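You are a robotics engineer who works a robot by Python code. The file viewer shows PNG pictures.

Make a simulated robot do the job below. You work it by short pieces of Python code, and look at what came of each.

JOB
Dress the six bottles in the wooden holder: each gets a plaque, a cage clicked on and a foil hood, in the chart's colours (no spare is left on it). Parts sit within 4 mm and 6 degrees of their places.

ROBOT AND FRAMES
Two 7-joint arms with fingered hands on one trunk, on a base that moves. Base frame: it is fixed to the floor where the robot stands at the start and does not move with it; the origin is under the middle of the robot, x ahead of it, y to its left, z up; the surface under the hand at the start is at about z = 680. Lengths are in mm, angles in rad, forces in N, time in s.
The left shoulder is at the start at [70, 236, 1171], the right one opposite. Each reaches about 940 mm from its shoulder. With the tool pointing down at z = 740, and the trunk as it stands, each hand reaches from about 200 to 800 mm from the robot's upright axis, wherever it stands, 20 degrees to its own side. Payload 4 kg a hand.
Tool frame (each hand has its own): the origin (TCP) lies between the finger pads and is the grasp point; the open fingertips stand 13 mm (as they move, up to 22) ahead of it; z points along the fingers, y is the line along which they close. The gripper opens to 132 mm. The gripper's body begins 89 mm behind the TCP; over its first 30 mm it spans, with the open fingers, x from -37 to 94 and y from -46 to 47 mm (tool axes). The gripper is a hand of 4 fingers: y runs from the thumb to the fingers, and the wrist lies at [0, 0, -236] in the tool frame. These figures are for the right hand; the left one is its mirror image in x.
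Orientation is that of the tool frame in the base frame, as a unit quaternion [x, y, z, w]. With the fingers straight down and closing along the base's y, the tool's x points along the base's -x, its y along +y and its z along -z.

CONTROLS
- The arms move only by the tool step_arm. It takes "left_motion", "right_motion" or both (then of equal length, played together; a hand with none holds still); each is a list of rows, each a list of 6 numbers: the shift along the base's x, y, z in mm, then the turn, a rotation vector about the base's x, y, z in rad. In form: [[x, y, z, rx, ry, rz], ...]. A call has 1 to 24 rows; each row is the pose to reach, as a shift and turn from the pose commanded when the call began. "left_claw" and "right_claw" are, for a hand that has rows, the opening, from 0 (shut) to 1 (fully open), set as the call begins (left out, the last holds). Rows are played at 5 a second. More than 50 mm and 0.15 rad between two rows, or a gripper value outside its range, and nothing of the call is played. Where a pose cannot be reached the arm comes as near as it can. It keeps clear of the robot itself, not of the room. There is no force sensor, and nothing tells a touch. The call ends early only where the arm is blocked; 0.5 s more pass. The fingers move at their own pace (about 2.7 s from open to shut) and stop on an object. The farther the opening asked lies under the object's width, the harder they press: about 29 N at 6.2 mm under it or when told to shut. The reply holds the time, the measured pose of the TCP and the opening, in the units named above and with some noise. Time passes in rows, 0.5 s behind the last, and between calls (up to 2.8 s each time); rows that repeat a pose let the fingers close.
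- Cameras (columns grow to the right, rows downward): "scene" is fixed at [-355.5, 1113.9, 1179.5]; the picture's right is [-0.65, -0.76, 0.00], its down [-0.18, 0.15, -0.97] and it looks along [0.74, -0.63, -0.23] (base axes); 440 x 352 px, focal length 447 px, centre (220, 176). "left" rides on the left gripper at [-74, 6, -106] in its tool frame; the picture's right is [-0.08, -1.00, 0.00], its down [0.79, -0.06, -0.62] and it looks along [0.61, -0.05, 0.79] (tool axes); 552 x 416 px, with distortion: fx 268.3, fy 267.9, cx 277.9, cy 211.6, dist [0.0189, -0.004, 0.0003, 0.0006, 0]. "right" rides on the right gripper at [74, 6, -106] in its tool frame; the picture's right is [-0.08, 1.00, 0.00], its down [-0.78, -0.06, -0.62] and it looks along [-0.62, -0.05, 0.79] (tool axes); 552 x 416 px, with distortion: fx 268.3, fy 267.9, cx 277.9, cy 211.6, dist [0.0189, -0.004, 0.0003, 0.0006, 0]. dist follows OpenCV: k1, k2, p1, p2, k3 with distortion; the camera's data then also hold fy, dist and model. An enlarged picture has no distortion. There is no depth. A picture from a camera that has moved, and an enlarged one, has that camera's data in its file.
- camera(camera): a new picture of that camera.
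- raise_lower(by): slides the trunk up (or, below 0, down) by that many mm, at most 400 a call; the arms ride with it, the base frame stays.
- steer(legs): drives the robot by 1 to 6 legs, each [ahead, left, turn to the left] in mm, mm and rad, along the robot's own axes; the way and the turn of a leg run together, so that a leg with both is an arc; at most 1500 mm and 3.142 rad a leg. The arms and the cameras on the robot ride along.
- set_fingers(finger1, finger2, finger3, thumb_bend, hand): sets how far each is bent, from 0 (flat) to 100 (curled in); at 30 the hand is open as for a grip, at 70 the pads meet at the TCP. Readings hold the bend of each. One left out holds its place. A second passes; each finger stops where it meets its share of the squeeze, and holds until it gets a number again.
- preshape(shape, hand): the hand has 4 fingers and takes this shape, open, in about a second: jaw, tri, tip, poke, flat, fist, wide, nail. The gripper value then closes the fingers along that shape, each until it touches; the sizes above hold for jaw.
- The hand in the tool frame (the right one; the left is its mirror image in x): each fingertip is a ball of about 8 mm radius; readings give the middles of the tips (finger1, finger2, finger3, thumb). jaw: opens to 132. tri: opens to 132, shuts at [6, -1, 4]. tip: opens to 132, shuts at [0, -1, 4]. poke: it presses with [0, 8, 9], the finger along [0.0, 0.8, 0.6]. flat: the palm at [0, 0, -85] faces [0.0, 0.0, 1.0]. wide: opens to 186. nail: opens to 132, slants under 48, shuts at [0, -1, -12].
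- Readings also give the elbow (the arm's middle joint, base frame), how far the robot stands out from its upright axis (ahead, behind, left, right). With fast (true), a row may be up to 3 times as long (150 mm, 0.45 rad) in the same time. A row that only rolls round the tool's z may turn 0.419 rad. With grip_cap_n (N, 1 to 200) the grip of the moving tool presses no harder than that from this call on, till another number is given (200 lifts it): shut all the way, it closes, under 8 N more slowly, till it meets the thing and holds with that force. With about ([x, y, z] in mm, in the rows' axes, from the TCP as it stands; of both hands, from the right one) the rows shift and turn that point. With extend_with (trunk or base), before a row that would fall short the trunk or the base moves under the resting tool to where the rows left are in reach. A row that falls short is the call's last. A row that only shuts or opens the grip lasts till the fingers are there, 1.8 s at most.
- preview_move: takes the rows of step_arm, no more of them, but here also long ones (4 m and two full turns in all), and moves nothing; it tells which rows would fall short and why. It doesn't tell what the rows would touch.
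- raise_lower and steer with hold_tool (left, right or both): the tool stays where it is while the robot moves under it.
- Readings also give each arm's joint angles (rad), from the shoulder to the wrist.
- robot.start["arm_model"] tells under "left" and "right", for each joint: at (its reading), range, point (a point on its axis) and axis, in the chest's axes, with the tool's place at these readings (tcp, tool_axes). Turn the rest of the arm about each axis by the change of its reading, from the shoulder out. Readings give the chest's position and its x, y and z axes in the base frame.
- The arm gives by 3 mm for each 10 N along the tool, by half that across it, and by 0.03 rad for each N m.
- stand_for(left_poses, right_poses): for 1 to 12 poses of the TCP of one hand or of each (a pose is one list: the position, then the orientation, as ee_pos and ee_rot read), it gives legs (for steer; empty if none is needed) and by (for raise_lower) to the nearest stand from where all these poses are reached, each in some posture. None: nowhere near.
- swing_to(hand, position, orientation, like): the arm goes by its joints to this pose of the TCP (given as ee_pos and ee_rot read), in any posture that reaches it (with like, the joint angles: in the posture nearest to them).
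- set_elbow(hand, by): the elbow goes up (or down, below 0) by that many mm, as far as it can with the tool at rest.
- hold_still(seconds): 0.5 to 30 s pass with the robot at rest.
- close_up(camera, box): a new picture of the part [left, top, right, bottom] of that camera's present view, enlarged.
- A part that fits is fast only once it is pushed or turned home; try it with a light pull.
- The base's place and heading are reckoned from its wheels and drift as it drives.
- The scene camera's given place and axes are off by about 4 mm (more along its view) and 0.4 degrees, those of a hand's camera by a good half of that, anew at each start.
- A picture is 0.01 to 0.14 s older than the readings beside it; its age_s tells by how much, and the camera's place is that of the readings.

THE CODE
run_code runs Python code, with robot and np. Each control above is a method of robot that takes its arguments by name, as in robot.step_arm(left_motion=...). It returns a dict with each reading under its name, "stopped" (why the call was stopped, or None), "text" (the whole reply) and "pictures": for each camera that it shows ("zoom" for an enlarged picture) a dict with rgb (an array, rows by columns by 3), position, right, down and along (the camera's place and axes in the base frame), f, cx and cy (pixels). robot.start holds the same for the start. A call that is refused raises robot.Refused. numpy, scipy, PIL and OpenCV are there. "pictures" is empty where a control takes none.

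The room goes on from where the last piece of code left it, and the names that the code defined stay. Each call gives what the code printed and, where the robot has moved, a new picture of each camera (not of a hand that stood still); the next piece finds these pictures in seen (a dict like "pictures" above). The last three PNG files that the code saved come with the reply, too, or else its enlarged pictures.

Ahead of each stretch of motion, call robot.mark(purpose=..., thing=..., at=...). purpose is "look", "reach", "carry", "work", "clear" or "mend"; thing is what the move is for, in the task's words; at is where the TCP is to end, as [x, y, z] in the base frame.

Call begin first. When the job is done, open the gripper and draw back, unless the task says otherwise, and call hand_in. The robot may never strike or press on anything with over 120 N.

Request:
begin()

```text
The code runs in /workdir/runs/start0.
time_s: 0.0
left_ee_pos: [440.6, 206.6, 954.2]
left_ee_rot: [0.0, 1.0, 0.0, -0.001]
left_opening: 131.5
left_shape: jaw
left_bend: [30.0, 30.0, 30.0, 30.0]
left_fingertips: [[-23.0, 73.8, 5.4], [-0.2, 74.1, 5.0], [23.2, 73.5, 5.7], [-0.1, -75.9, 4.0]]
left_joint angles: [2.053, 0.794, -1.831, 2.159, -1.461, 0.323, -1.803]
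left_elbow: [309.8, 461.9, 1284.6]
right_ee_pos: [503.0, -246.5, 1006.5]
right_ee_rot: [0.0, 1.0, 0.0, -0.001]
right_opening: 132.1
right_shape: jaw
right_bend: [30.0, 30.0, 30.0, 30.0]
right_fingertips: [[23.3, 73.8, 5.0], [-0.1, 74.0, 5.2], [-22.6, 74.3, 5.0], [-0.1, -75.1, 4.4]]
right_joint angles: [2.232, 0.749, -2.009, 1.885, -1.461, 0.454, 1.054]
right_elbow: [292.2, -451.7, 1329.2]
trunk travel left (down, up): [-650.0, 290.0]
robot x, y, heading: [-1.1, -0.9, 0.002]
stands out: [555.0, 288.0, 536.0, 531.0]
chest position: [3.5, 0.0, 1169.7]
chest axes: [[1.0, 0.0, -0.0034], [0.0, 1.0, 0.0], [0.0034, 0.0, 1.0]]
at 0 s; pictures: scene, right, left
```

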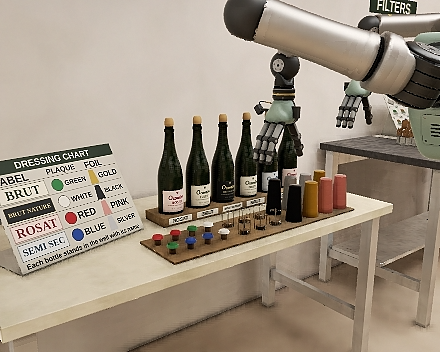

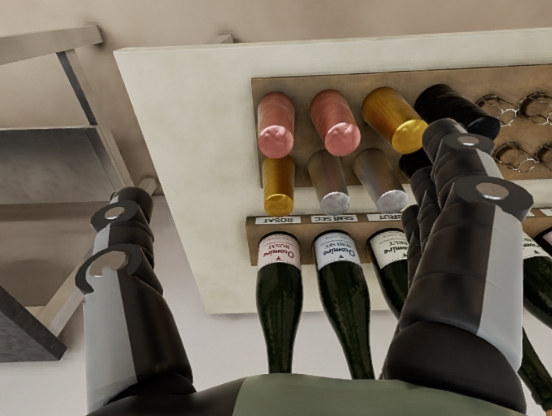

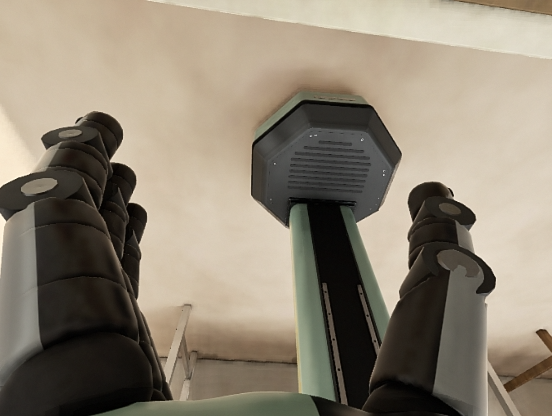

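```python
from PIL import Image
import json
print(robot.start.keys())
for k,p in robot.start['pictures'].items():
    print(k,{kk:(v if kk!='rgb' else v.shape) for kk,v in p.items()})
print(robot.start['arm_model'])
def cu(cam,box,name):
    r=robot.close_up(camera=cam,box=box)
    p=r['pictures']['zoom']
    Image.fromarray(p['rgb']).save(name)
    print(name,p['rgb'].shape,{kk:v for kk,v in p.items() if kk!='rgb'})
    return p
z1=cu('scene',[0,140,150,280],'a.png')
z2=cu('scene',[140,100,310,240],'b.png')
z3=cu('scene',[135,190,250,275],'c.png')
```

```text
dict_keys(['stopped', 'text', 'time_s', 'left_ee_pos', 'left_ee_rot', 'left_opening', 'left_shape', 'left_bend', 'left_fingertips', 'left_joint angles', 'left_elbow', 'right_ee_pos', 'right_ee_rot', 'right_opening', 'right_shape', 'right_bend', 'right_fingertips', 'right_joint angles', 'right_elbow', 'trunk travel left (down, up)', 'robot x, y, heading', 'stands out', 'chest position', 'chest axes', 'pictures', 'arm_model'])
scene {'position': array([-355.5, 1113.9, 1179.5]), 'right': array([-0.6469, -0.7626,  0.    ]), 'down': array([-0.1791,  0.1519, -0.972 ]), 'along': array([ 0.7412, -0.6288, -0.2349]), 'f': 447.0, 'cx': 220.0, 'cy': 176.0, 'age_s': 0.136, 'rgb': (352, 440, 3)}
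right {'position': array([ 428.7, -239.9, 1111.9]), 'right': array([ 0.0778,  0.997 , -0.0012]), 'down': array([ 0.7858, -0.0606,  0.6155]), 'along': array([ 0.6135, -0.0489, -0.7881]), 'f': 268.3, 'cx': 277.9, 'cy': 211.6, 'fy': 267.9, 'dist': array([ 0.0189, -0.004 ,  0.0003,  0.0006,  0.    ]), 'model': 'radial', 'age_s': 0.12, 'rgb': (416, 552, 3)}
left {'position': array([ 512.9,  212.1, 1061.6]), 'right': array([ 7.900e-02, -9.969e-01,  4.000e-04]), 'down': array([-0.7831, -0.0618,  0.6188]), 'along': array([-0.6169, -0.0492, -0.7855]), 'f': 268.3, 'cx': 277.9, 'cy': 211.6, 'fy': 267.9, 'dist': array([ 0.0189, -0.004 ,  0.0003,  0.0006,  0.    ]), 'model': 'radial', 'age_s': 0.126, 'rgb': (416, 552, 3)}
{'left': {'at': [2.05181, 0.79482, -1.83033, 2.15967, -1.46084, 0.32376, -1.80205], 'range': [[-1.15192, 2.96706], [-0.40143, 2.56563], [-2.56563, 2.56563], [0.03491, 2.51327], [-1.46608, 1.46608], [-2.00713, 2.00713], [-3.00197, 3.00197]], 'point': [[66.0, 162.3, 0.5], [66.0, 235.5, 0.5], [130.6, 309.9, 34.5], [304.2, 462.2, 116.7], [406.8, 200.3, 98.1], [431.5, 206.0, 23.8], [431.8, 206.1, -31.2]], 'axis': [[0.0, -1.0, 0.0], [-0.4657, 0.0, 0.885], [-0.6198, -0.7138, -0.3261], [0.2879, 0.1797, -0.9406], [-0.9209, -0.2176, -0.3235], [-0.2296, 0.9733, -0.001], [-0.0058, -0.0004, 1.0]], 'slides': [False, False, False, False, False, False, False], 'tcp': [432.9, 206.1, -212.5], 'tool_axes': [[-1.0, -0.0004, -0.0058], [-0.0004, 1.0, 0.0004], [0.0058, 0.0004, -1.0]]}, 'right': {'at': [2.2314, 0.74944, -2.00905, 1.88443, -1.46154, 0.45431, 1.05488], 'range': [[-1.15192, 2.96706], [-0.40143, 2.56563], [-2.56563, 2.56563], [0.03491, 2.51327], [-1.46608, 1.46608], [-2.00713, 2.00713], [-3.00197, 3.00197]], 'point': [[66.0, -162.2, 0.5], [66.0, -235.5, 0.5], [126.1, -306.5, 47.5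], [289.7, -451.3, 158.7], [463.5, -229.7, 145.8], [493.9, -246.7, 75.5], [494.2, -246.8, 20.5]], 'axis': [[0.0, -1.0, 0.0], [0.6163, 0.0, -0.7875], [0.5765, -0.6812, 0.4512], [-0.3304, 0.3107, 0.8912], [0.7789, -0.4435, 0.4434], [0.4938, 0.8696, 0.0023], [0.0055, -0.0005, -1.0]], 'slides': [False, False, False, False, False, False, False], 'tcp': [495.1, -246.8, -160.8], 'tool_axes': [[-1.0, 0.0005, -0.0055], [0.0005, 1.0, -0.0005], [0.0055, -0.0005, -1.0]]}}
a.png (352, 440, 3) {'position': array([-355.5, 1113.9, 1179.5]), 'right': array([-0.6469, -0.7626,  0.    ]), 'down': array([-0.1791,  0.1519, -0.972 ]), 'along': array([ 0.7412, -0.6288, -0.2349]), 'f': 1124.0, 'cx': 553.1, 'cy': 90.5, 'age_s': 0.136}
b.png (352, 440, 3) {'position': array([-355.5, 1113.9, 1179.5]), 'right': array([-0.6469, -0.7626,  0.    ]), 'down': array([-0.1791,  0.1519, -0.972 ]), 'along': array([ 0.7412, -0.6288, -0.2349]), 'f': 1124.0, 'cx': 207.4, 'cy': 191.1, 'age_s': 0.136}
c.png (352, 440, 3) {'position': array([-355.5, 1113.9, 1179.5]), 'right': array([-0.6469, -0.7626,  0.    ]), 'down': array([-0.1791,  0.1519, -0.972 ]), 'along': array([ 0.7412, -0.6288, -0.2349]), 'f': 1710.4, 'cx': 325.2, 'cy': -40.2, 'age_s': 0.136}
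at 0 s; pictures: a.png, b.png, c.png
```

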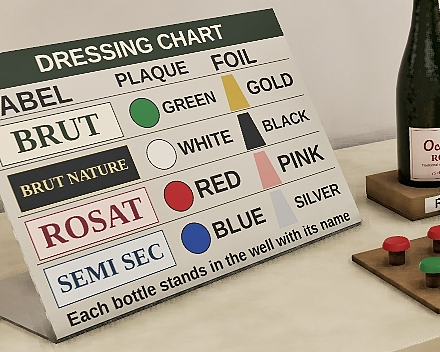

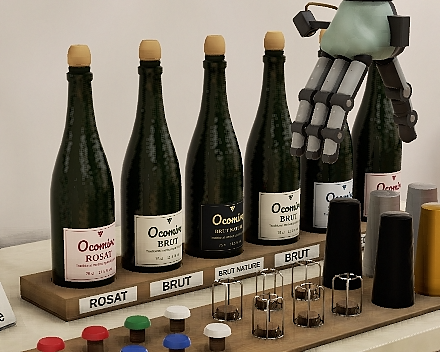

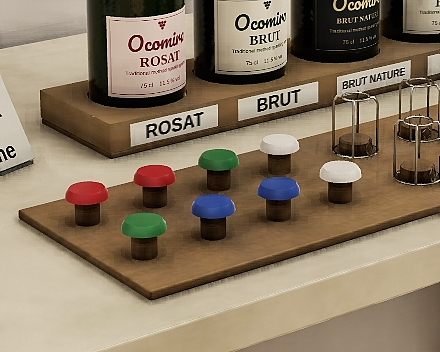

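```python
def cu(cam,box,name,scale=2):
    r=robot.close_up(camera=cam,box=box)
    p=r['pictures']['zoom']
    im=Image.fromarray(p['rgb'])
    im=im.resize((im.width*scale,im.height*scale),Image.LANCZOS)
    im.save(name)
    print(name,p['rgb'].shape,{kk:v for kk,v in p.items() if kk in('f','cx','cy')})
    return p
z4=cu('scene',[215,188,290,248],'a.png')
z5=cu('scene',[260,160,355,236],'b.png')
z6=cu('scene',[155,105,255,185],'c.png')
```

```text
a.png (352, 440, 3) {'f': 2622.7, 'cx': 29.3, 'cy': -70.4}
b.png (352, 440, 3) {'f': 2070.5, 'cx': -185.3, 'cy': 74.1}
c.png (352, 440, 3) {'f': 1967.0, 'cx': 286.0, 'cy': 312.4}
at 0 s; pictures: a.png, b.png, c.png
```

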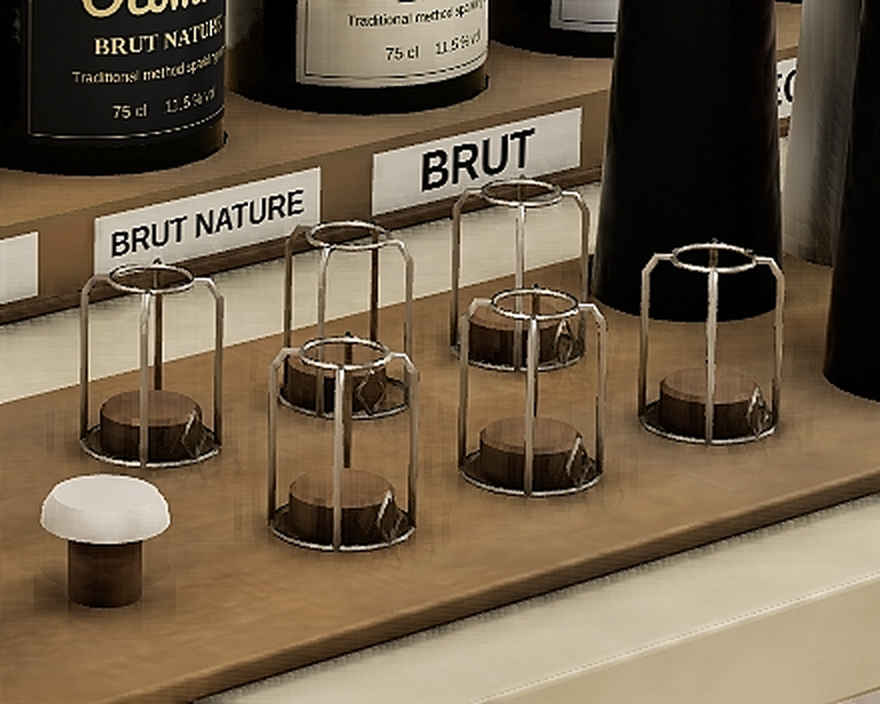

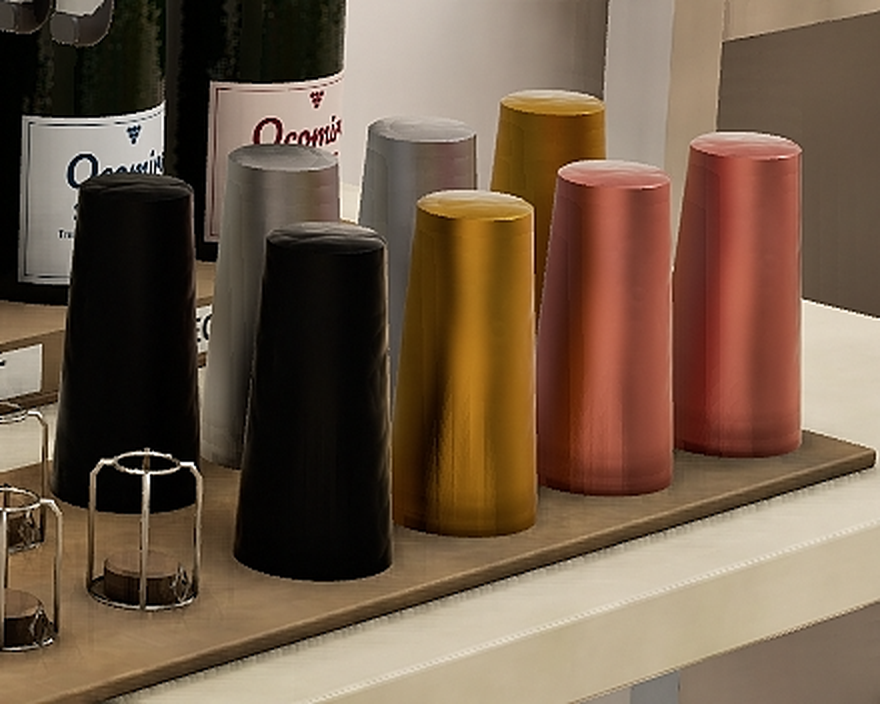

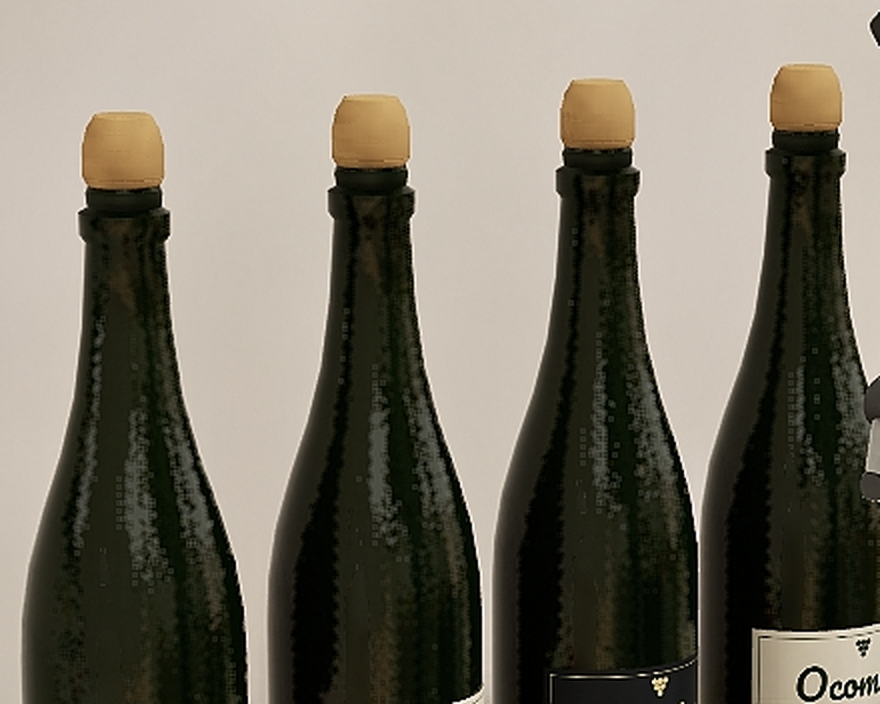

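```python
z7=cu('right',[240,60,440,210],'a.png')
z8=cu('right',[440,70,552,190],'b.png')
z9=cu('right',[235,190,435,340],'c.png')
```

```text
a.png (417, 552, 3) {'f': 744.8, 'cx': 105.1, 'cy': 420.4}
b.png (417, 552, 3) {'f': 940.8, 'cx': -427.1, 'cy': 492.0}
c.png (417, 552, 3) {'f': 744.8, 'cx': 118.9, 'cy': 60.8}
at 0 s; pictures: a.png, b.png, c.png
```

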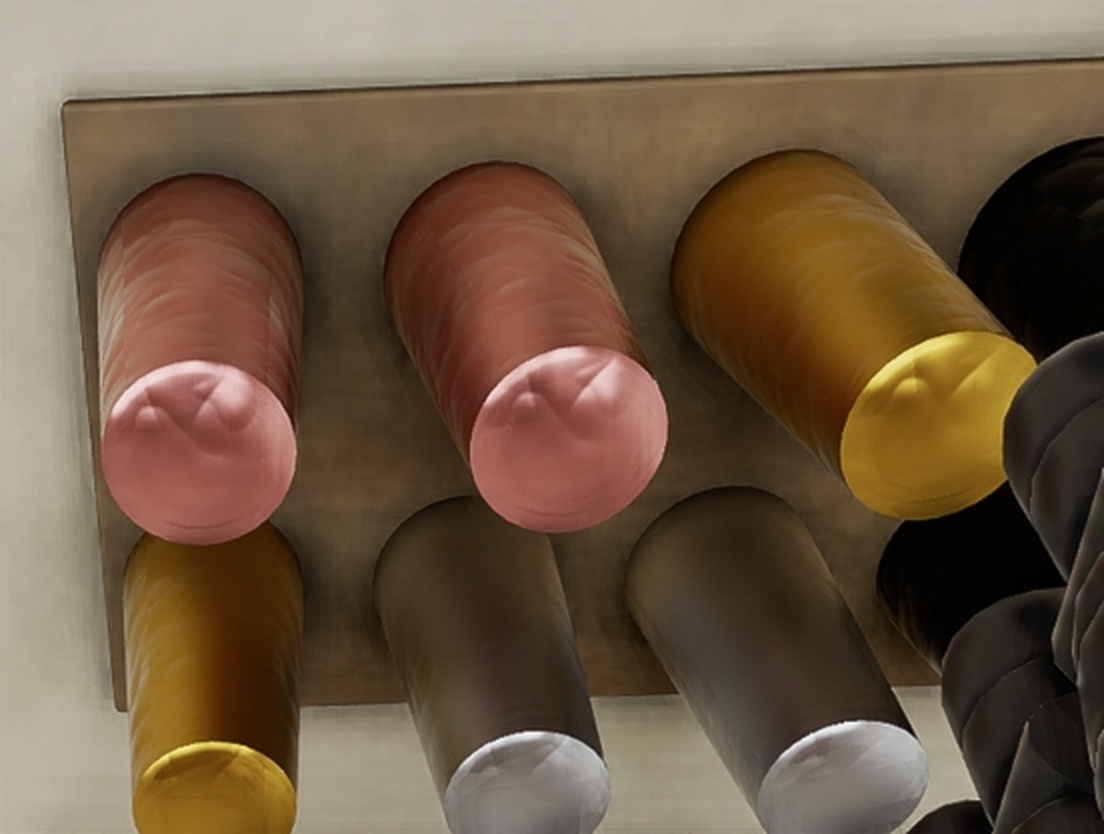

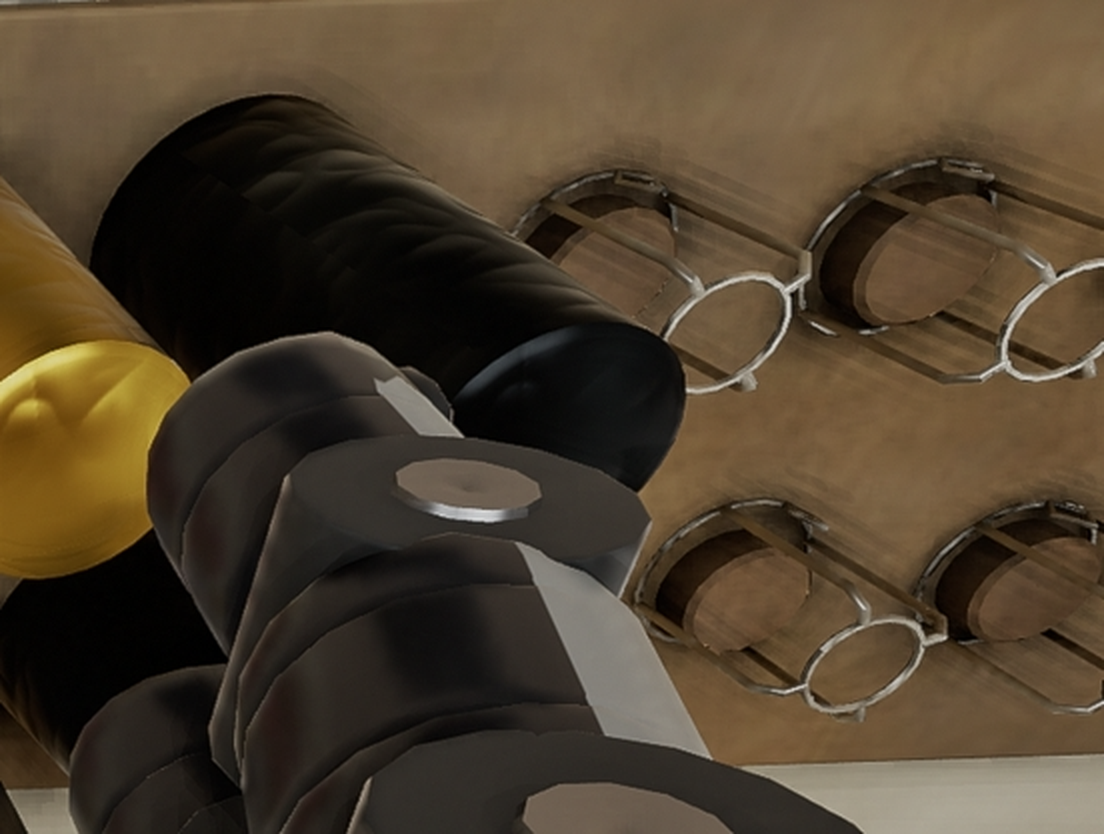

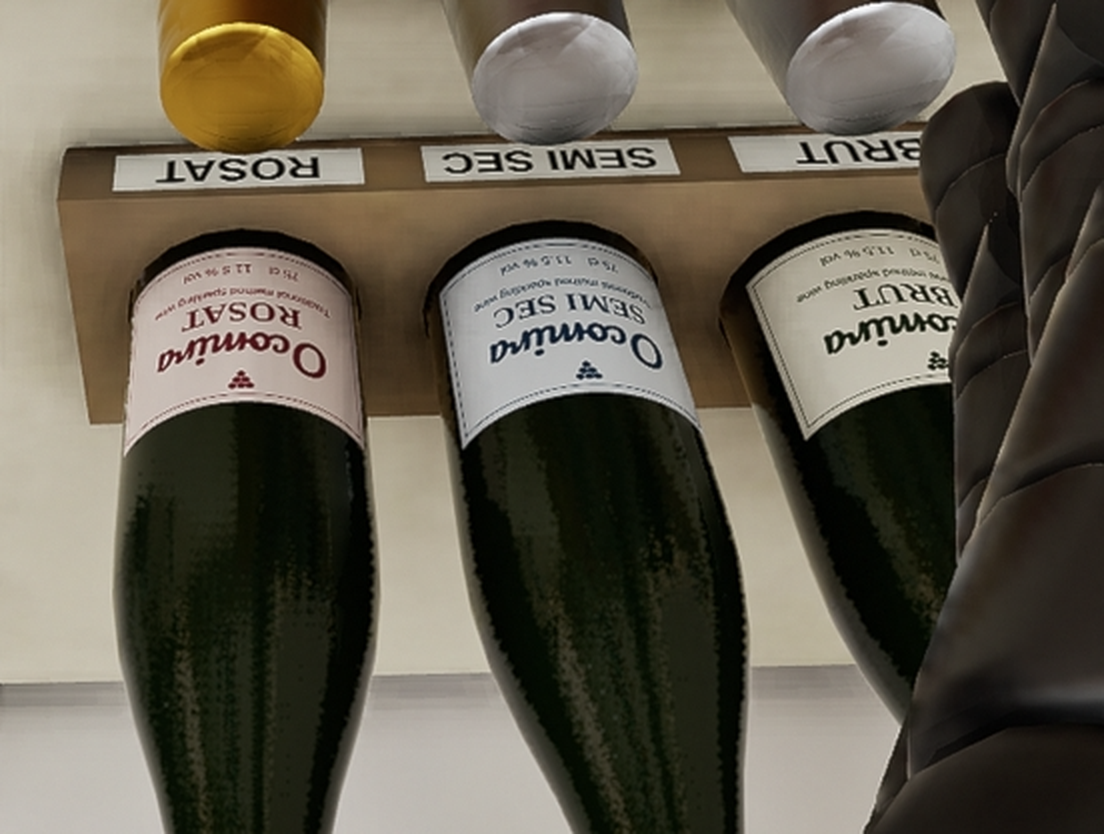

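```python
import cv2
from scipy.spatial.transform import Rotation as Rot
from scipy.optimize import least_squares
np.set_printoptions(precision=2,suppress=True,linewidth=160)
def camR(p):
    return np.array([p['right'],p['down'],p['along']],float)  # rows
def ray(p,u,v,s=1):
    # u,v in an image upscaled by s (continuous coords)
    u=u/s; v=v/s
    fx=p['f']; fy=p.get('fy',fx)
    if 'dist' in p and p['dist'] is not None:
        K=np.array([[fx,0,p['cx']],[0,fy,p['cy']],[0,0,1.]])
        x,y=cv2.undistortPoints(np.array([[[u,v]]],float),K,np.array(p['dist'],float))[0,0]
    else:
        x=(u-p['cx'])/fx; y=(v-p['cy'])/fy
    d=camR(p).T@np.array([x,y,1.])
    return np.array(p['position'],float),d/np.linalg.norm(d)
def proj(p,P,s=1):
    P=np.atleast_2d(np.array(P,float))
    q=(P-np.array(p['position']))@camR(p).T
    x=q[:,0]/q[:,2]; y=q[:,1]/q[:,2]
    if 'dist' in p and p['dist'] is not None:
        k1,k2,p1,p2,k3=p['dist']; r2=x*x+y*y
        rad=1+k1*r2+k2*r2*r2+k3*r2**3
        x,y=x*rad+2*p1*x*y+p2*(r2+2*x*x), y*rad+p1*(r2+2*y*y)+2*p2*x*y
    return np.stack([x*p['f']+p['cx'],y*p.get('fy',p['f'])+p['cy']],1)*s
def onz(r,z):
    o,d=r; return o+d*(z-o[2])/d[2]
def tri(*rays):
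    A=np.zeros((3,3)); b=np.zeros(3)
    for o,d in rays:
        M=np.eye(3)-np.outer(d,d); A+=M; b+=M@o
    P=np.linalg.solve(A,b)
    return P,[float(np.linalg.norm((np.eye(3)-np.outer(d,d))@(P-o))) for o,d in rays]
# hood tops
for n,a,b in [('pink R',(745,147),(199,452)),('pink',(614,175),(568,438)),('gold F',(475,207),(942,426)),('gold B',(552,103),(215,795))]:
    print(n,tri(ray(z5,*a,2),ray(z7,*b,2)))
for n,a,b in [('gold B',(552,103),(242,86)),('silv',(421,130),(555,78)),('silv2',(283,158),(871,68))]:
    print(n,tri(ray(z5,*a,2),ray(z9,*b,2)))
print('black F',tri(ray(z5,326,239,2),ray(z8,568,420,2)))
print('tray corner',tri(ray(z5,876,450,2),ray(z7,64,103,2)))
print('cage F3 top',tri(ray(z4,714,257,2),ray(z8,724,333,2)))
print('cage B3 top',tri(ray(z4,521,192,2),ray(z8,865,664,2)))
print('cage F2 top',tri(ray(z4,535,301,2),ray(z8,1068,320,2)))
```

```text
pink R (array([ 568.53, -251.84,  794.7 ]), [3.6153997456159925, 3.6153997456160476])
pink (array([ 570.82, -169.65,  795.88]), [3.28662786020283, 3.286627860203012])
gold F (array([573.45, -87.81, 796.47]), [2.5652029412815924, 2.5652029412814934])
gold B (array([ 665.35, -255.64,  794.09]), [3.9604240746786887, 3.9604240746785027])
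gold B (array([ 667.23, -256.5 ,  794.31]), [2.7961222145949725, 2.79612221459484])
silv (array([ 669.53, -173.97,  795.31]), [2.1518132784795645, 2.151813278479531])
silv2 (array([671.33, -92.02, 796.5 ]), [1.8002166815735514, 1.8002166815735507])
black F (array([572.94,  -3.9 , 797.92]), [3.463056206361695, 3.4630562063616064])
tray corner (array([ 519.32, -284.31,  675.26]), [4.600837619622814, 4.600837619622747])
cage F3 top (array([587.2 ,  72.43, 727.37]), [2.493016787302591, 2.493016787302853])
cage B3 top (array([642.41, 104.94, 748.87]), [9.398816177245413, 9.398816177245514])
cage F2 top (array([589.68, 140.5 , 728.27]), [2.703743749205086, 2.7037437492052003])
at 0 s; pictures: none, as the robot has not moved
```

```python
print('grape5',tri(ray(z5,134,134,2),ray(z9,590,371,2)))
print('grape6',tri(ray(z5,316,99,2),ray(z9,241,380,2)))
z10=cu('scene',[140,215,240,295],'a.png')
z11=cu('scene',[230,100,330,180],'b.png')
z12=cu('scene',[140,150,240,230],'c.png')
```

```text
grape5 (array([ 806.54, -152.39,  773.24]), [0.40286522325056856, 0.4028652232505866])
grape6 (array([ 804.98, -268.29,  771.2 ]), [0.8904828459652608, 0.8904828459654677])
a.png (352, 440, 3) {'f': 1967.0, 'cx': 352.0, 'cy': -171.6}
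b.png (352, 440, 3) {'f': 1967.0, 'cx': -44.0, 'cy': 334.4}
c.png (352, 440, 3) {'f': 1967.0, 'cx': 352.0, 'cy': 114.4}
at 0 s; pictures: a.png, b.png, c.png
```

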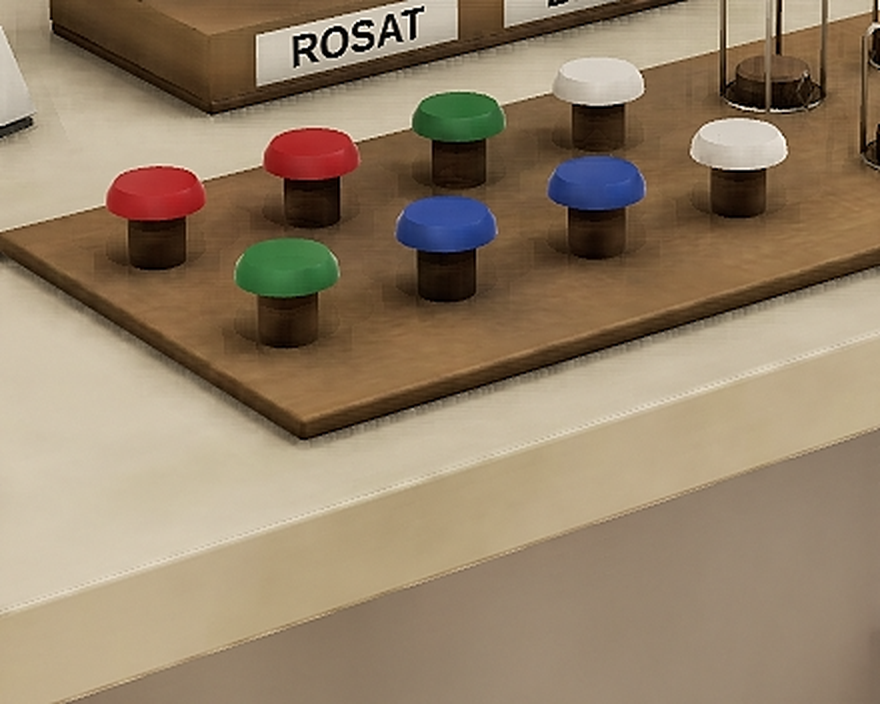

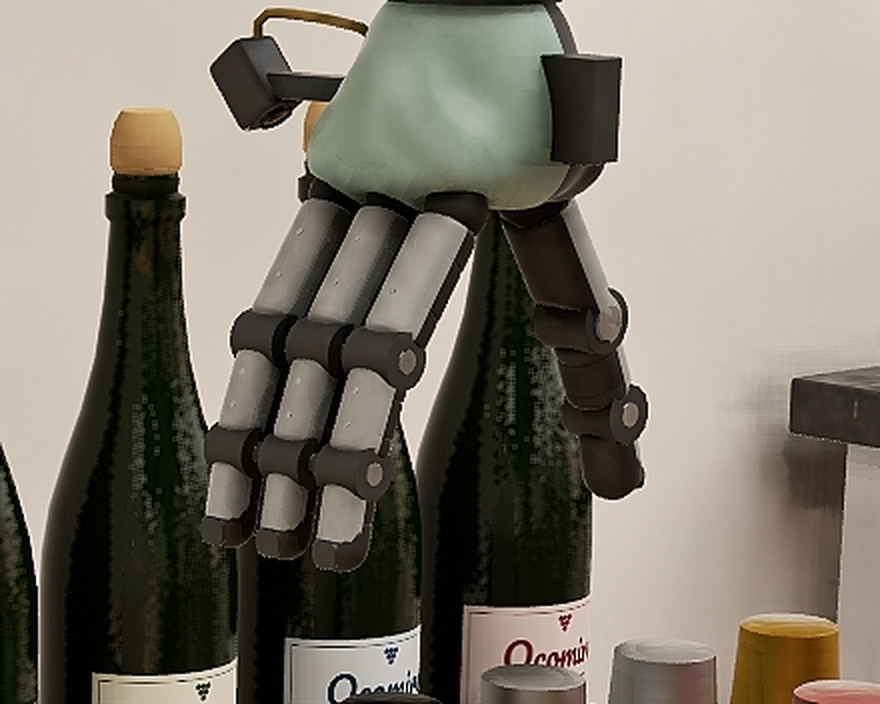

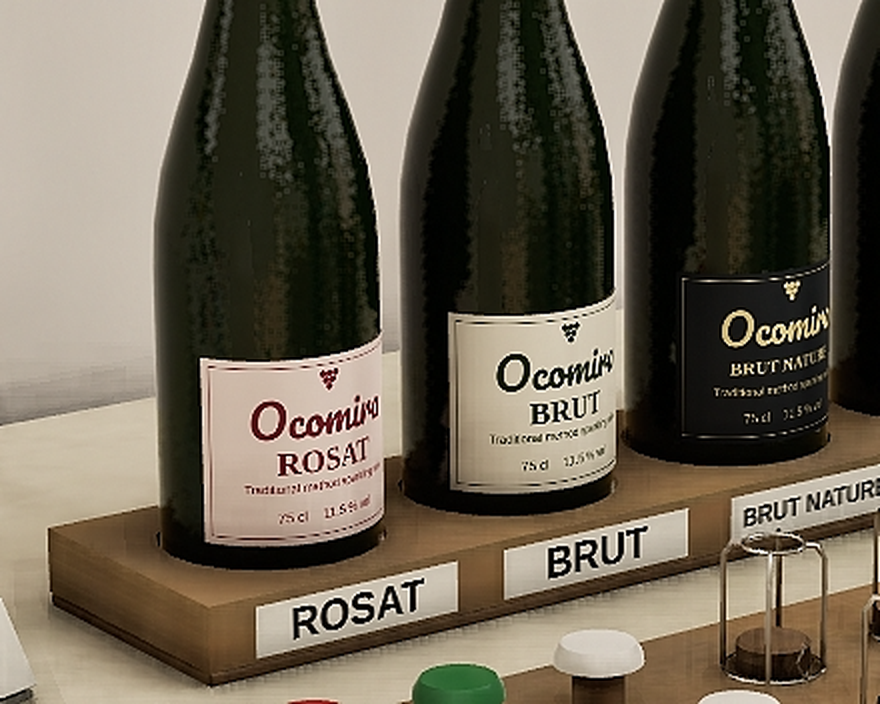

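```python
def onx(r,x):
    o,d=r; return o+d*(x-o[0])/d[0]
for u,v in [(123,113),(371,96),(597,80),(806,66)]:
    print('cork',onx(ray(z6,u,v,2),850))
def size(p,P,px,s=2):
    return px/s/p['f']*float((np.array(P)-p['position'])@p['along'])
P=onx(ray(z6,123,113,2),850)
print('cork w',size(z6,P,82),'top w',size(z6,P,58),'h',size(z6,P,76),'ring w',size(z6,P,92),'ring top',size(z6,P,97),'ring bot',size(z6,P,128),'neck',size(z6,P,82))
print('tray corner',onz(ray(z10,304,425,2),680), onz(ray(z10,304,439,2),674), onz(ray(z10,0,234,2),680))
print('table edge',onz(ray(z10,0,612,2),674),onz(ray(z10,880,328,2),674))
for n,(u,v) in dict(r1=(157,258),r2=(312,217),g2=(459,178),w2=(598,142),g1=(288,336),b1=(447,290),b2=(596,248),w1=(738,207)).items():
    print(n,onz(ray(z10,u,v,2),680))
P=onz(ray(z10,288,336,2),680)
print('plaque w',size(z10,P,106),'top',size(z10,P,84),'peg',size(z10,P,60),'h top',size(z10,P,336-254)/0.93,'h rim',size(z10,P,336-277)/0.93)
for n,(u,v) in dict(B1=(152,443),B2=(348,396),B3=(521,350),F1=(343,524),F2=(531,470),F3=(710,421)).items():
    print(n,onz(ray(z4,u,v,2),680))
P=onz(ray(z4,343,524,2),680)
print('cage w',size(z4,P,148),'top',size(z4,P,90),'h',size(z4,P,524-351)/0.94,'peg',size(z4,P,106))
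P=np.array([573,-4,790.])
print('hood top',size(z5,P,122),'bot',size(z5,P,160))
```

```text
cork [ 850.    306.44 1023.56]
cork [ 850.    192.39 1022.09]
cork [ 850.     78.03 1020.81]
cork [ 850.    -37.92 1019.19]
cork w 29.970971838351343 top w 21.198980080785095 h 27.77797389895978 ring w 33.62596840400395 ring top 35.45346668683025 ring bot 46.78395604035332 neck 29.970971838351343
tray corner [552.46 500.44 680.  ] [555.19 498.73 674.  ] [743.61 491.97 680.  ]
table edge [517.73 624.99 674.  ] [504.41 310.37 674.  ]
r1 [691.56 463.15 680.  ]
r2 [688.37 403.17 680.  ]
g2 [685.26 343.13 680.  ]
w2 [681.48 283.91 680.  ]
g1 [610.33 466.53 680.  ]
b1 [607.68 406.12 680.  ]
b2 [604.3  346.85 680.  ]
w1 [601.58 286.68 680.  ]
plaque w 33.41860592228721 top 26.48266884407666 peg 18.916192031483327 h top 27.79798828999342 h rim 20.00099157450746
B1 [677.84 203.26 680.  ]
B2 [671.04 134.94 680.  ]
B3 [667.6   68.73 680.  ]
F1 [597.81 205.97 680.  ]
F2 [594.59 138.4  680.  ]
F3 [589.98  71.84 680.  ]
cage w 39.355512929150464 top 23.93240651096988 h 48.93979109217245 peg 28.18705655736452
hood top 43.68057448442405 bot 57.28599932383482
at 0 s; pictures: none, as the robot has not moved
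```

```python
def Rdown(yaw,tilt=0):
    # yaw: azimuth of tool x; fingers down
    c,s=np.cos(yaw),np.sin(yaw)
    R=np.array([[c,s,0],[s,-c,0],[0,0,-1.]])
    return R@Rot.from_rotvec([0,tilt,0]).as_matrix()
def Q(R): return Rot.from_matrix(R).as_quat().tolist()
print(Rdown(np.pi),Q(Rdown(np.pi)))
by=[306,192,78,-38,-152,-268]
for yaw in (0,-np.pi/4,np.pi/4):
    q=Q(Rdown(yaw))
    L=[[610,467,715]+q,[691,463,715]+q,[590,72,730]+q,[668,69,730]+q,[850,306,1030]+q,[850,306,1110]+q,[850,-268,1030]+q,[850,-268,1110]+q]
    r=robot.stand_for(left_poses=L); print(yaw,r['text'])
q=Q(Rdown(np.pi))
Rr=[[570,-252,790]+q,[667,-256,790]+q,[573,-4,790]+q,[850,306,1030]+q,[850,306,1160]+q,[850,-268,1030]+q,[850,-268,1160]+q]
print(robot.stand_for(right_poses=Rr)['text'])
S=robot.start['pictures']['scene']
Image.fromarray(S['rgb']).resize((1320,1056),Image.LANCZOS).save('a.png')
Image.fromarray(robot.start['pictures']['left']['rgb']).resize((1104,832),Image.LANCZOS).save('b.png')
Image.fromarray(robot.start['pictures']['right']['rgb']).resize((1104,832),Image.LANCZOS).save('c.png')
```

```text
[[-1.  0.  0.]
 [ 0.  1.  0.]
 [ 0.  0. -1.]] [6.123233995736766e-17, 1.0, 0.0, 0.0]
0 legs: [[225.0, -150.0, 0.0], [0.0, 0.0, -0.524]]
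by: 0.0
-0.7853981633974483 legs: [[225.0, -150.0, 0.0], [0.0, 0.0, -0.524]]
by: 0.0
0.7853981633974483 legs: [[225.0, -150.0, 0.0], [0.0, 0.0, -0.524]]
by: 0.0
legs: [[375.0, 225.0, 0.0]]
by: 100.0
at 0 s; pictures: scene, a.png, b.png, c.png
```

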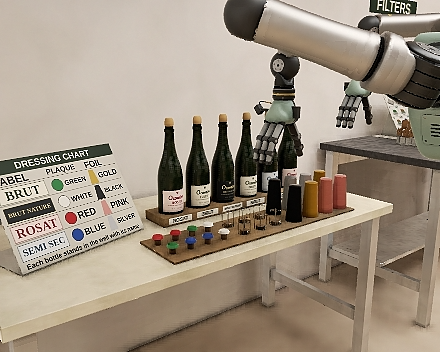

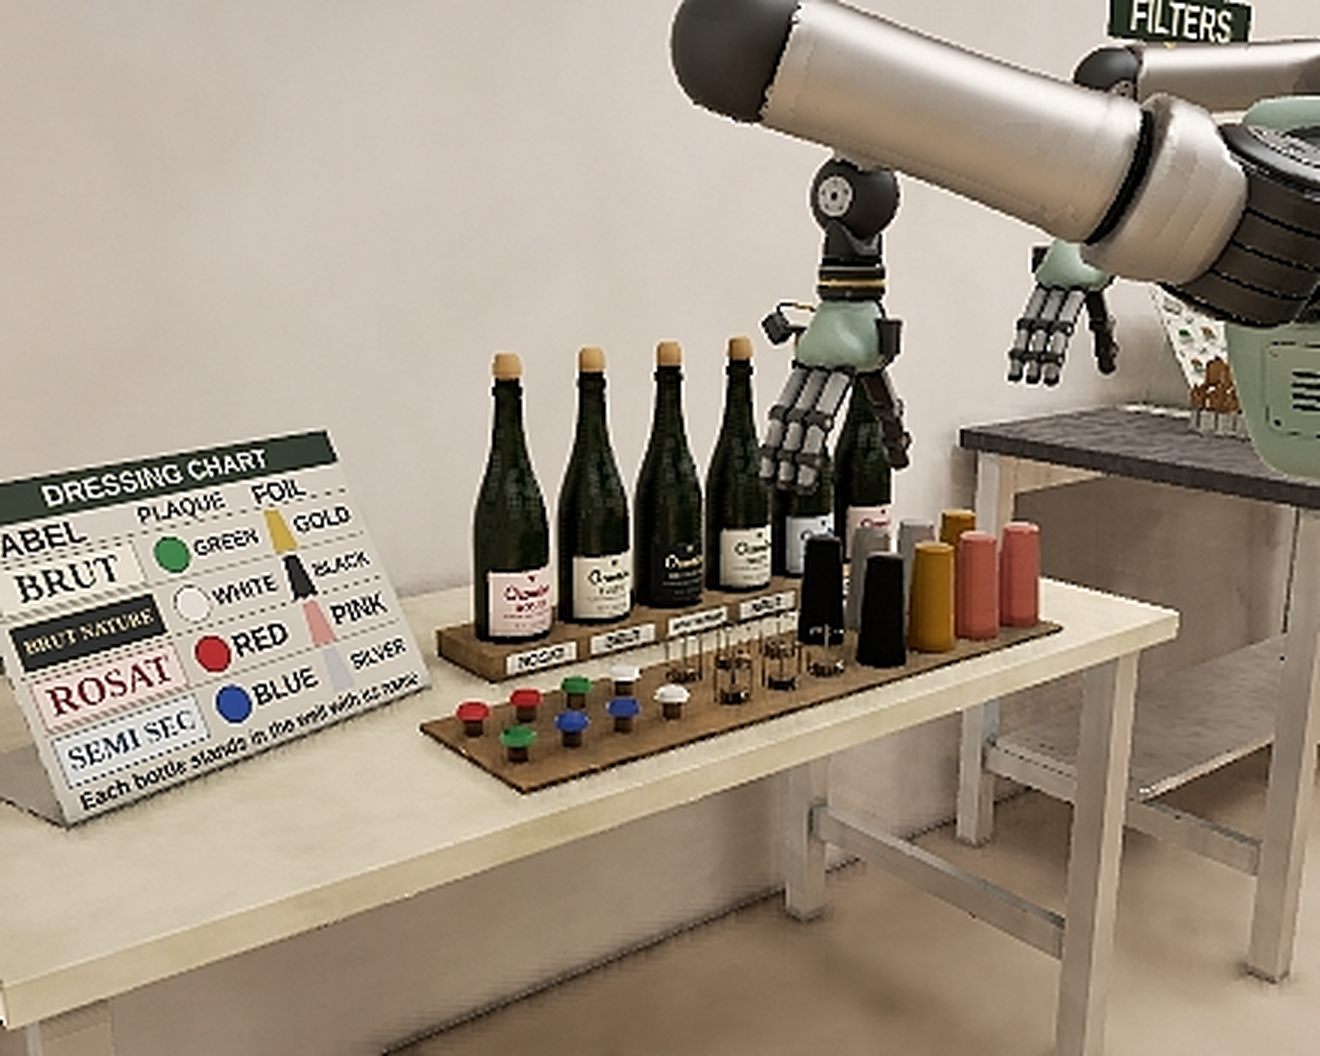

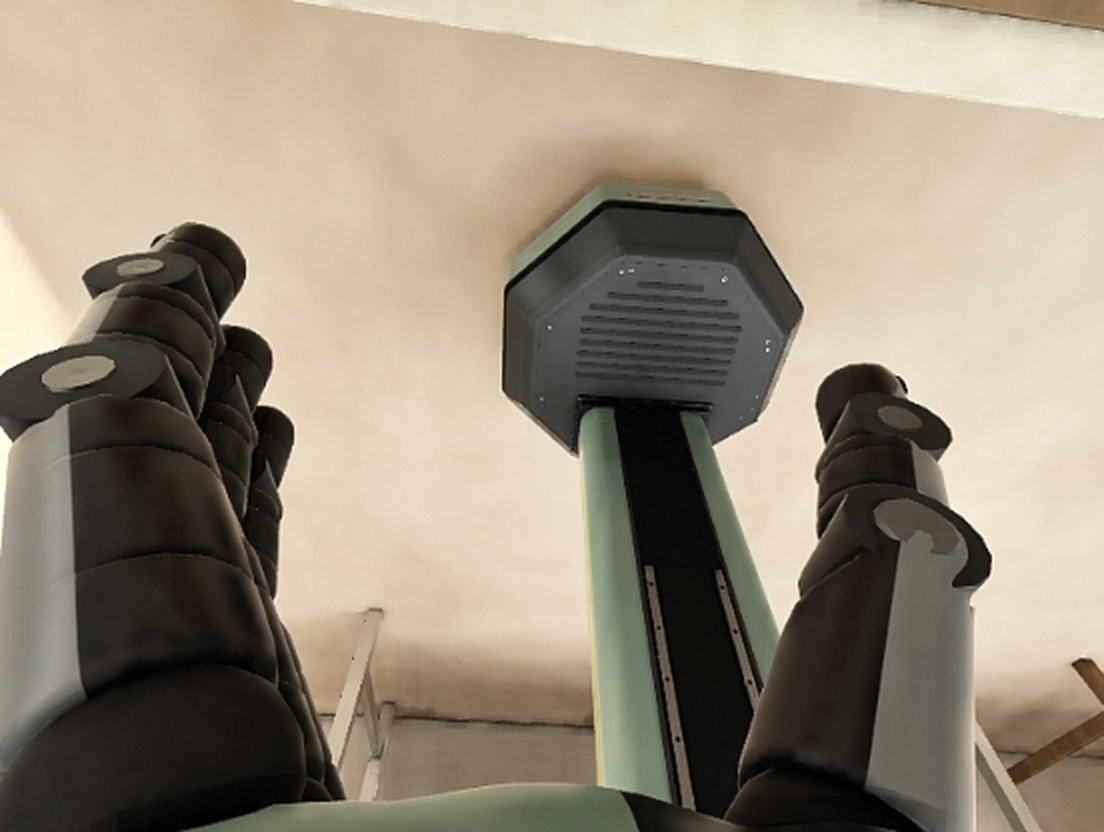

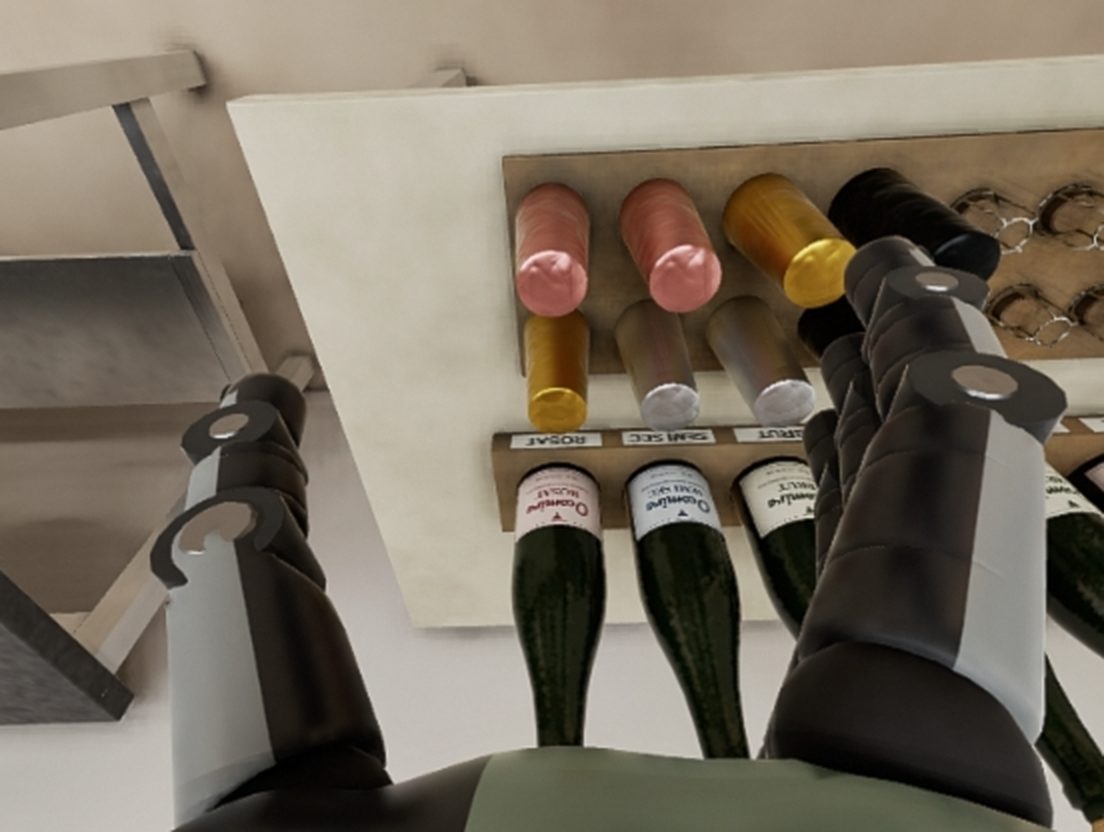

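```python
R0=robot.start['pictures']['right']; L0=robot.start['pictures']['left']
print('table corner',tri(ray(R0,228,101,2),ray(S,1178,612,3)))
print('leg foot',onz(ray(R0,462,70,2),0),onz(ray(R0,436,72,2),0))
print('base outline',[onz(ray(L0,u,v,2),z) for u,v,z in [(602,182,40),(722,190,40),(512,262,40),(606,202,130),(742,210,130),(505,290,130),(802,310,130)]])
print('column',onz(ray(L0,582,410,2),200),onz(ray(L0,705,414,2),200))
AM=robot.start['arm_model']
def fk(side,q):
    m=AM[side]; R=np.eye(3); t=np.zeros(3); pts=[]
    for i in range(7):
        a=np.array(m['axis'][i]); a=a/np.linalg.norm(a); p=np.array(m['point'][i])
        pts.append(R@p+t)
        Ri=Rot.from_rotvec(a*(q[i]-m['at'][i])).as_matrix()
        t=R@(p-Ri@p)+t; R=R@Ri
    return R@np.array(m['tcp'])+t, R@np.array(m['tool_axes']).T, np.array(pts)
def ik(side,P,R,q0=None,w=1.0):
    m=AM[side]; rg=np.array(m['range']); mid=rg.mean(1); half=(rg[:,1]-rg[:,0])/2
    q0=np.array(m['at']) if q0 is None else np.array(q0)
    q0=np.clip(q0,rg[:,0]+1e-3,rg[:,1]-1e-3)
    def f(q):
        p,r,_=fk(side,q)
        return np.r_[p-P,300*Rot.from_matrix(r@R.T).as_rotvec(),w*((q-mid)/half)**4]
    s=least_squares(f,q0,bounds=(rg[:,0],rg[:,1]))
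    return s.x,np.linalg.norm(s.fun[:6]),np.minimum(s.x-rg[:,0],rg[:,1]-s.x)
def tochest(P,R,b):
    Z=Rot.from_rotvec([0,0,b[2]]).as_matrix()
    return Z.T@(np.array(P,float)-np.array([b[0],b[1],b[3]]))-np.array([3.5,0,0]),Z.T@R
def test(side,pts,R,b,q0=None):
    for P in pts:
        p,r=tochest(P,R,b); q,e,mg=ik(side,p,r,q0)
        el=fk(side,q)[2][3]
        print(P,'err %.1f'%e,q,'minmargin %.2f j%d'%(mg.min(),mg.argmin()+1),'elbow',el.round(0))
ptsL=[[610,467,715],[691,463,715],[590,72,730],[668,69,730],[850,306,1030],[850,306,1110],[850,-38,1030],[850,-268,1030],[850,-268,1110]]
q0=np.array(AM['left']['at']); q0[6]=1.3
for b in [(280,-100,0,1170),(280,-100,0,1270),(250,-50,-0.45,1250)]:
    print(b); test('left',ptsL,Rdown(0),b,q0)
```

```text
table corner (array([ 471.61, -473.21,  667.99]), [6.0388035540181795, 6.038803554018171])
leg foot [ 508.61 -410.34    0.  ] [ 508.07 -455.75    0.  ]
base outline [array([264.17, 109.39,  40.  ]), array([ 267.14, -107.42,   40.  ]), array([104.79, 265.39,  40.  ]), array([255.67, 107.64, 130.  ]), array([ 260.15, -121.28,  130.  ]), array([ 86.51, 272.08, 130.  ]), array([  89.41, -287.76,  130.  ])]
column [-125.99  108.43  200.  ] [-116.55 -139.45  200.  ]
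(280, -100, 0, 1170)
[610, 467, 715] err 0.0 [-0.28  1.73 -0.38  1.8  -0.89  0.02  0.22] minmargin 0.58 j5 elbow [106. 580.  35.]
[691, 463, 715] err 0.0 [ 1.29  1.4  -1.7   1.54 -1.16 -0.03  0.14] minmargin 0.30 j5 elbow [150. 573. -28.]
[590, 72, 730] err 0.0 [ 1.57  0.66 -2.12  2.35 -1.16 -0.37  1.61] minmargin 0.16 j4 elbow [357. 427. -16.]
[668, 69, 730] err 0.0 [ 1.6   0.65 -2.07  2.12 -1.14 -0.23  1.42] minmargin 0.33 j5 elbow [360. 423.  -6.]
[850, 306, 1030] err 0.0 [ 2.39  0.69 -2.49  1.41 -1.36  0.64  0.5 ] minmargin 0.07 j3 elbow [275. 443. 187.]
[850, 306, 1110] err 3.4 [ 2.49  0.58 -2.57  1.28 -1.47  0.8   0.36] minmargin 0.00 j5 elbow [268. 410. 225.]
[850, -38, 1030] err 0.0 [ 2.29  0.14 -2.2   1.46 -1.15  0.76  1.26] minmargin 0.32 j5 elbow [340. 257. 215.]
[850, -268, 1030] err 20.8 [ 2.28 -0.4  -2.32  1.03 -0.82  1.05  1.63] minmargin 0.00 j2 elbow [316.  79. 187.]
[850, -268, 1110] err 24.9 [ 2.46 -0.4  -2.49  1.04 -0.34  1.28  1.97] minmargin 0.00 j2 elbow [282.  82. 228.]
(280, -100, 0, 1270)
[610, 467, 715] err 0.0 [ 0.53  1.44 -1.24  1.56 -0.87 -0.11  0.06] minmargin 0.60 j5 elbow [112. 576. -58.]
[691, 463, 715] err 0.0 [ 0.91  1.26 -1.52  1.33 -0.97 -0.06  0.05] minmargin 0.49 j5 elbow [175. 556. -81.]
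[590, 72, 730] err 0.0 [ 1.18  0.7  -1.98  2.09 -1.12 -0.58  1.32] minmargin 0.35 j5 elbow [ 325.  437. -118.]
[668, 69, 730] err 0.0 [ 1.25  0.64 -1.94  1.89 -1.1  -0.41  1.19] minmargin 0.37 j5 elbow [ 343.  421. -103.]
[850, 306, 1030] err 0.0 [ 2.15  0.82 -2.33  1.47 -1.3   0.42  0.56] minmargin 0.16 j5 elbow [290. 473. 123.]
[850, 306, 1110] err 0.0 [ 2.35  0.72 -2.46  1.43 -1.35  0.59  0.52] minmargin 0.11 j3 elbow [278. 451. 175.]
[850, -38, 1030] err 0.0 [ 2.07  0.18 -2.14  1.51 -1.13  0.52  1.3 ] minmargin 0.34 j5 elbow [378. 272. 153.]
[850, -268, 1030] err 16.1 [ 1.95 -0.4  -2.09  0.88 -1.21  0.69  1.33] minmargin 0.00 j2 elbow [359.  75. 102.]
[850, -268, 1110] err 19.7 [ 2.22 -0.4  -2.28  1.01 -0.92  0.98  1.56] minmargin 0.00 j2 elbow [326.  78. 172.]
(250, -50, -0.45, 1250)
[610, 467, 715] err 0.0 [-0.11  1.83 -1.4   1.79 -0.06  0.03  0.49] minmargin 0.72 j4 elbow [ 78. 579.  58.]
[691, 463, 715] err 0.0 [ 0.    1.76 -1.24  1.64 -0.34  0.12  0.47] minmargin 0.80 j2 elbow [ 76. 582.  38.]
[590, 72, 730] err 0.0 [ 1.    1.08 -1.83  2.29 -1.12 -0.68  1.53] minmargin 0.22 j4 elbow [ 222.  528. -108.]
[668, 69, 730] err 0.0 [ 1.1   1.1  -1.8   2.12 -1.1  -0.5   1.37] minmargin 0.37 j5 elbow [228. 531. -88.]
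[850, 306, 1030] err 71.4 [ 2.47  1.3  -2.57  1.53 -1.47  0.23  0.58] minmargin 0.00 j5 elbow [155. 565.  71.]
[850, 306, 1110] err 116.6 [ 2.54  1.19 -2.57  1.48 -1.47  0.32  0.6 ] minmargin 0.00 j5 elbow [169. 552. 105.]
[850, -38, 1030] err 0.0 [ 2.22  0.69 -2.26  1.78 -1.24  0.43  1.44] minmargin 0.23 j5 elbow [303. 438. 157.]
[850, -268, 1030] err 0.0 [ 2.04  0.04 -2.24  1.15 -1.17  0.69  1.54] minmargin 0.29 j5 elbow [385. 226. 142.]
[850, -268, 1110] err 0.0 [ 2.2  -0.02 -2.34  1.1  -1.18  0.9   1.49] minmargin 0.23 j3 elbow [359. 206. 187.]
at 0 s; pictures: none, as the robot has not moved
```

```python
print('chart',onz(ray(S,431,688,3),676),onz(ray(S,68,826,3),676), onx(ray(S,328,432,3),900))
pts=[[610,467,715],[691,463,715],[590,72,730],[570,-252,790],[570,-252,930],[667,-256,790],[573,-4,930],[650,-200,1160],[620,0,1160],[850,306,1020],[850,306,1165],[850,20,1165],[850,-268,1020],[850,-268,1165]]
def ikm(side,p,r,q0):
    m=AM[side]; rg=np.array(m['range'])
    def f(q):
        P,R,_=fk(side,q)
        mg=np.minimum(q-rg[:,0],rg[:,1]-q)
        return np.r_[P-p,300*Rot.from_matrix(R@r.T).as_rotvec(),3*np.maximum(0,0.45-mg)]
    s=least_squares(f,np.clip(q0,rg[:,0]+1e-3,rg[:,1]-1e-3),bounds=(rg[:,0],rg[:,1]),max_nfev=40)
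    return s.x,np.linalg.norm(s.fun[:6]),np.minimum(s.x-rg[:,0],rg[:,1]-s.x)
import time
t=time.time()
qs=np.array([1.7,0.7,-2.0,1.7,-1.1,0.2,1.0])
for b in [(280,-60,-0.4,1320),(300,-60,-0.3,1320),(300,-80,-0.35,1350),(300,-40,-0.45,1350),(260,-80,-0.4,1330)]:
    out=[]
    for P in pts:
        p,r=tochest(P,Rdown(-np.pi/4),b); q,e,mg=ikm('left',p,r,qs)
        out.append('%.2f/j%d%s'%(mg.min(),mg.argmin()+1,'' if e<1 else '!%d'%e))
    print(b,out)
print(time.time()-t)
```

```text
chart [835.97 424.46 676.  ] [746.62 825.37 676.  ] [900.   494.69 952.46]
(280, -60, -0.4, 1320) ['0.45/j3', '0.45/j3', '0.39/j4', '0.31/j2', '0.31/j2', '0.41/j2', '0.00/j5!23', '0.44/j4', '0.00/j4!28', '0.00/j5!25', '0.00/j5!107', '0.18/j5', '0.38/j3', '0.30/j3']
(300, -60, -0.3, 1320) ['0.45/j3', '0.45/j3', '0.40/j4', '0.20/j2', '0.19/j2', '0.29/j2', '0.00/j4!16', '0.45/j5', '0.00/j5!22', '0.00/j5', '0.00/j5!66', '0.25/j5', '0.30/j2', '0.26/j2']
(300, -80, -0.35, 1350) ['0.45/j3', '0.45/j3', '0.45/j3', '0.29/j2', '0.26/j2', '0.39/j2', '0.00/j4!16', '0.36/j4', '0.00/j4!46', '0.00/j5!6', '0.00/j5!88', '0.21/j5', '0.40/j5', '0.36/j3']
(300, -40, -0.45, 1350) ['0.45/j3', '0.45/j3', '0.45/j4', '0.29/j2', '0.27/j2', '0.40/j2', '0.00/j4!13', '0.41/j4', '0.00/j4!46', '0.20/j5', '0.00/j5!120', '0.19/j5', '0.39/j3', '0.34/j3']
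(260, -80, -0.4, 1330) ['0.45/j3', '0.45/j3', '0.44/j4', '0.38/j2', '0.38/j2', '0.45/j5', '0.00/j5!16', '0.42/j4', '0.00/j4!25', '0.00/j5!12', '0.00/j5!96', '0.15/j5', '0.37/j3', '0.29/j3']
5.213447332382202
at 0 s; pictures: none, as the robot has not moved
```

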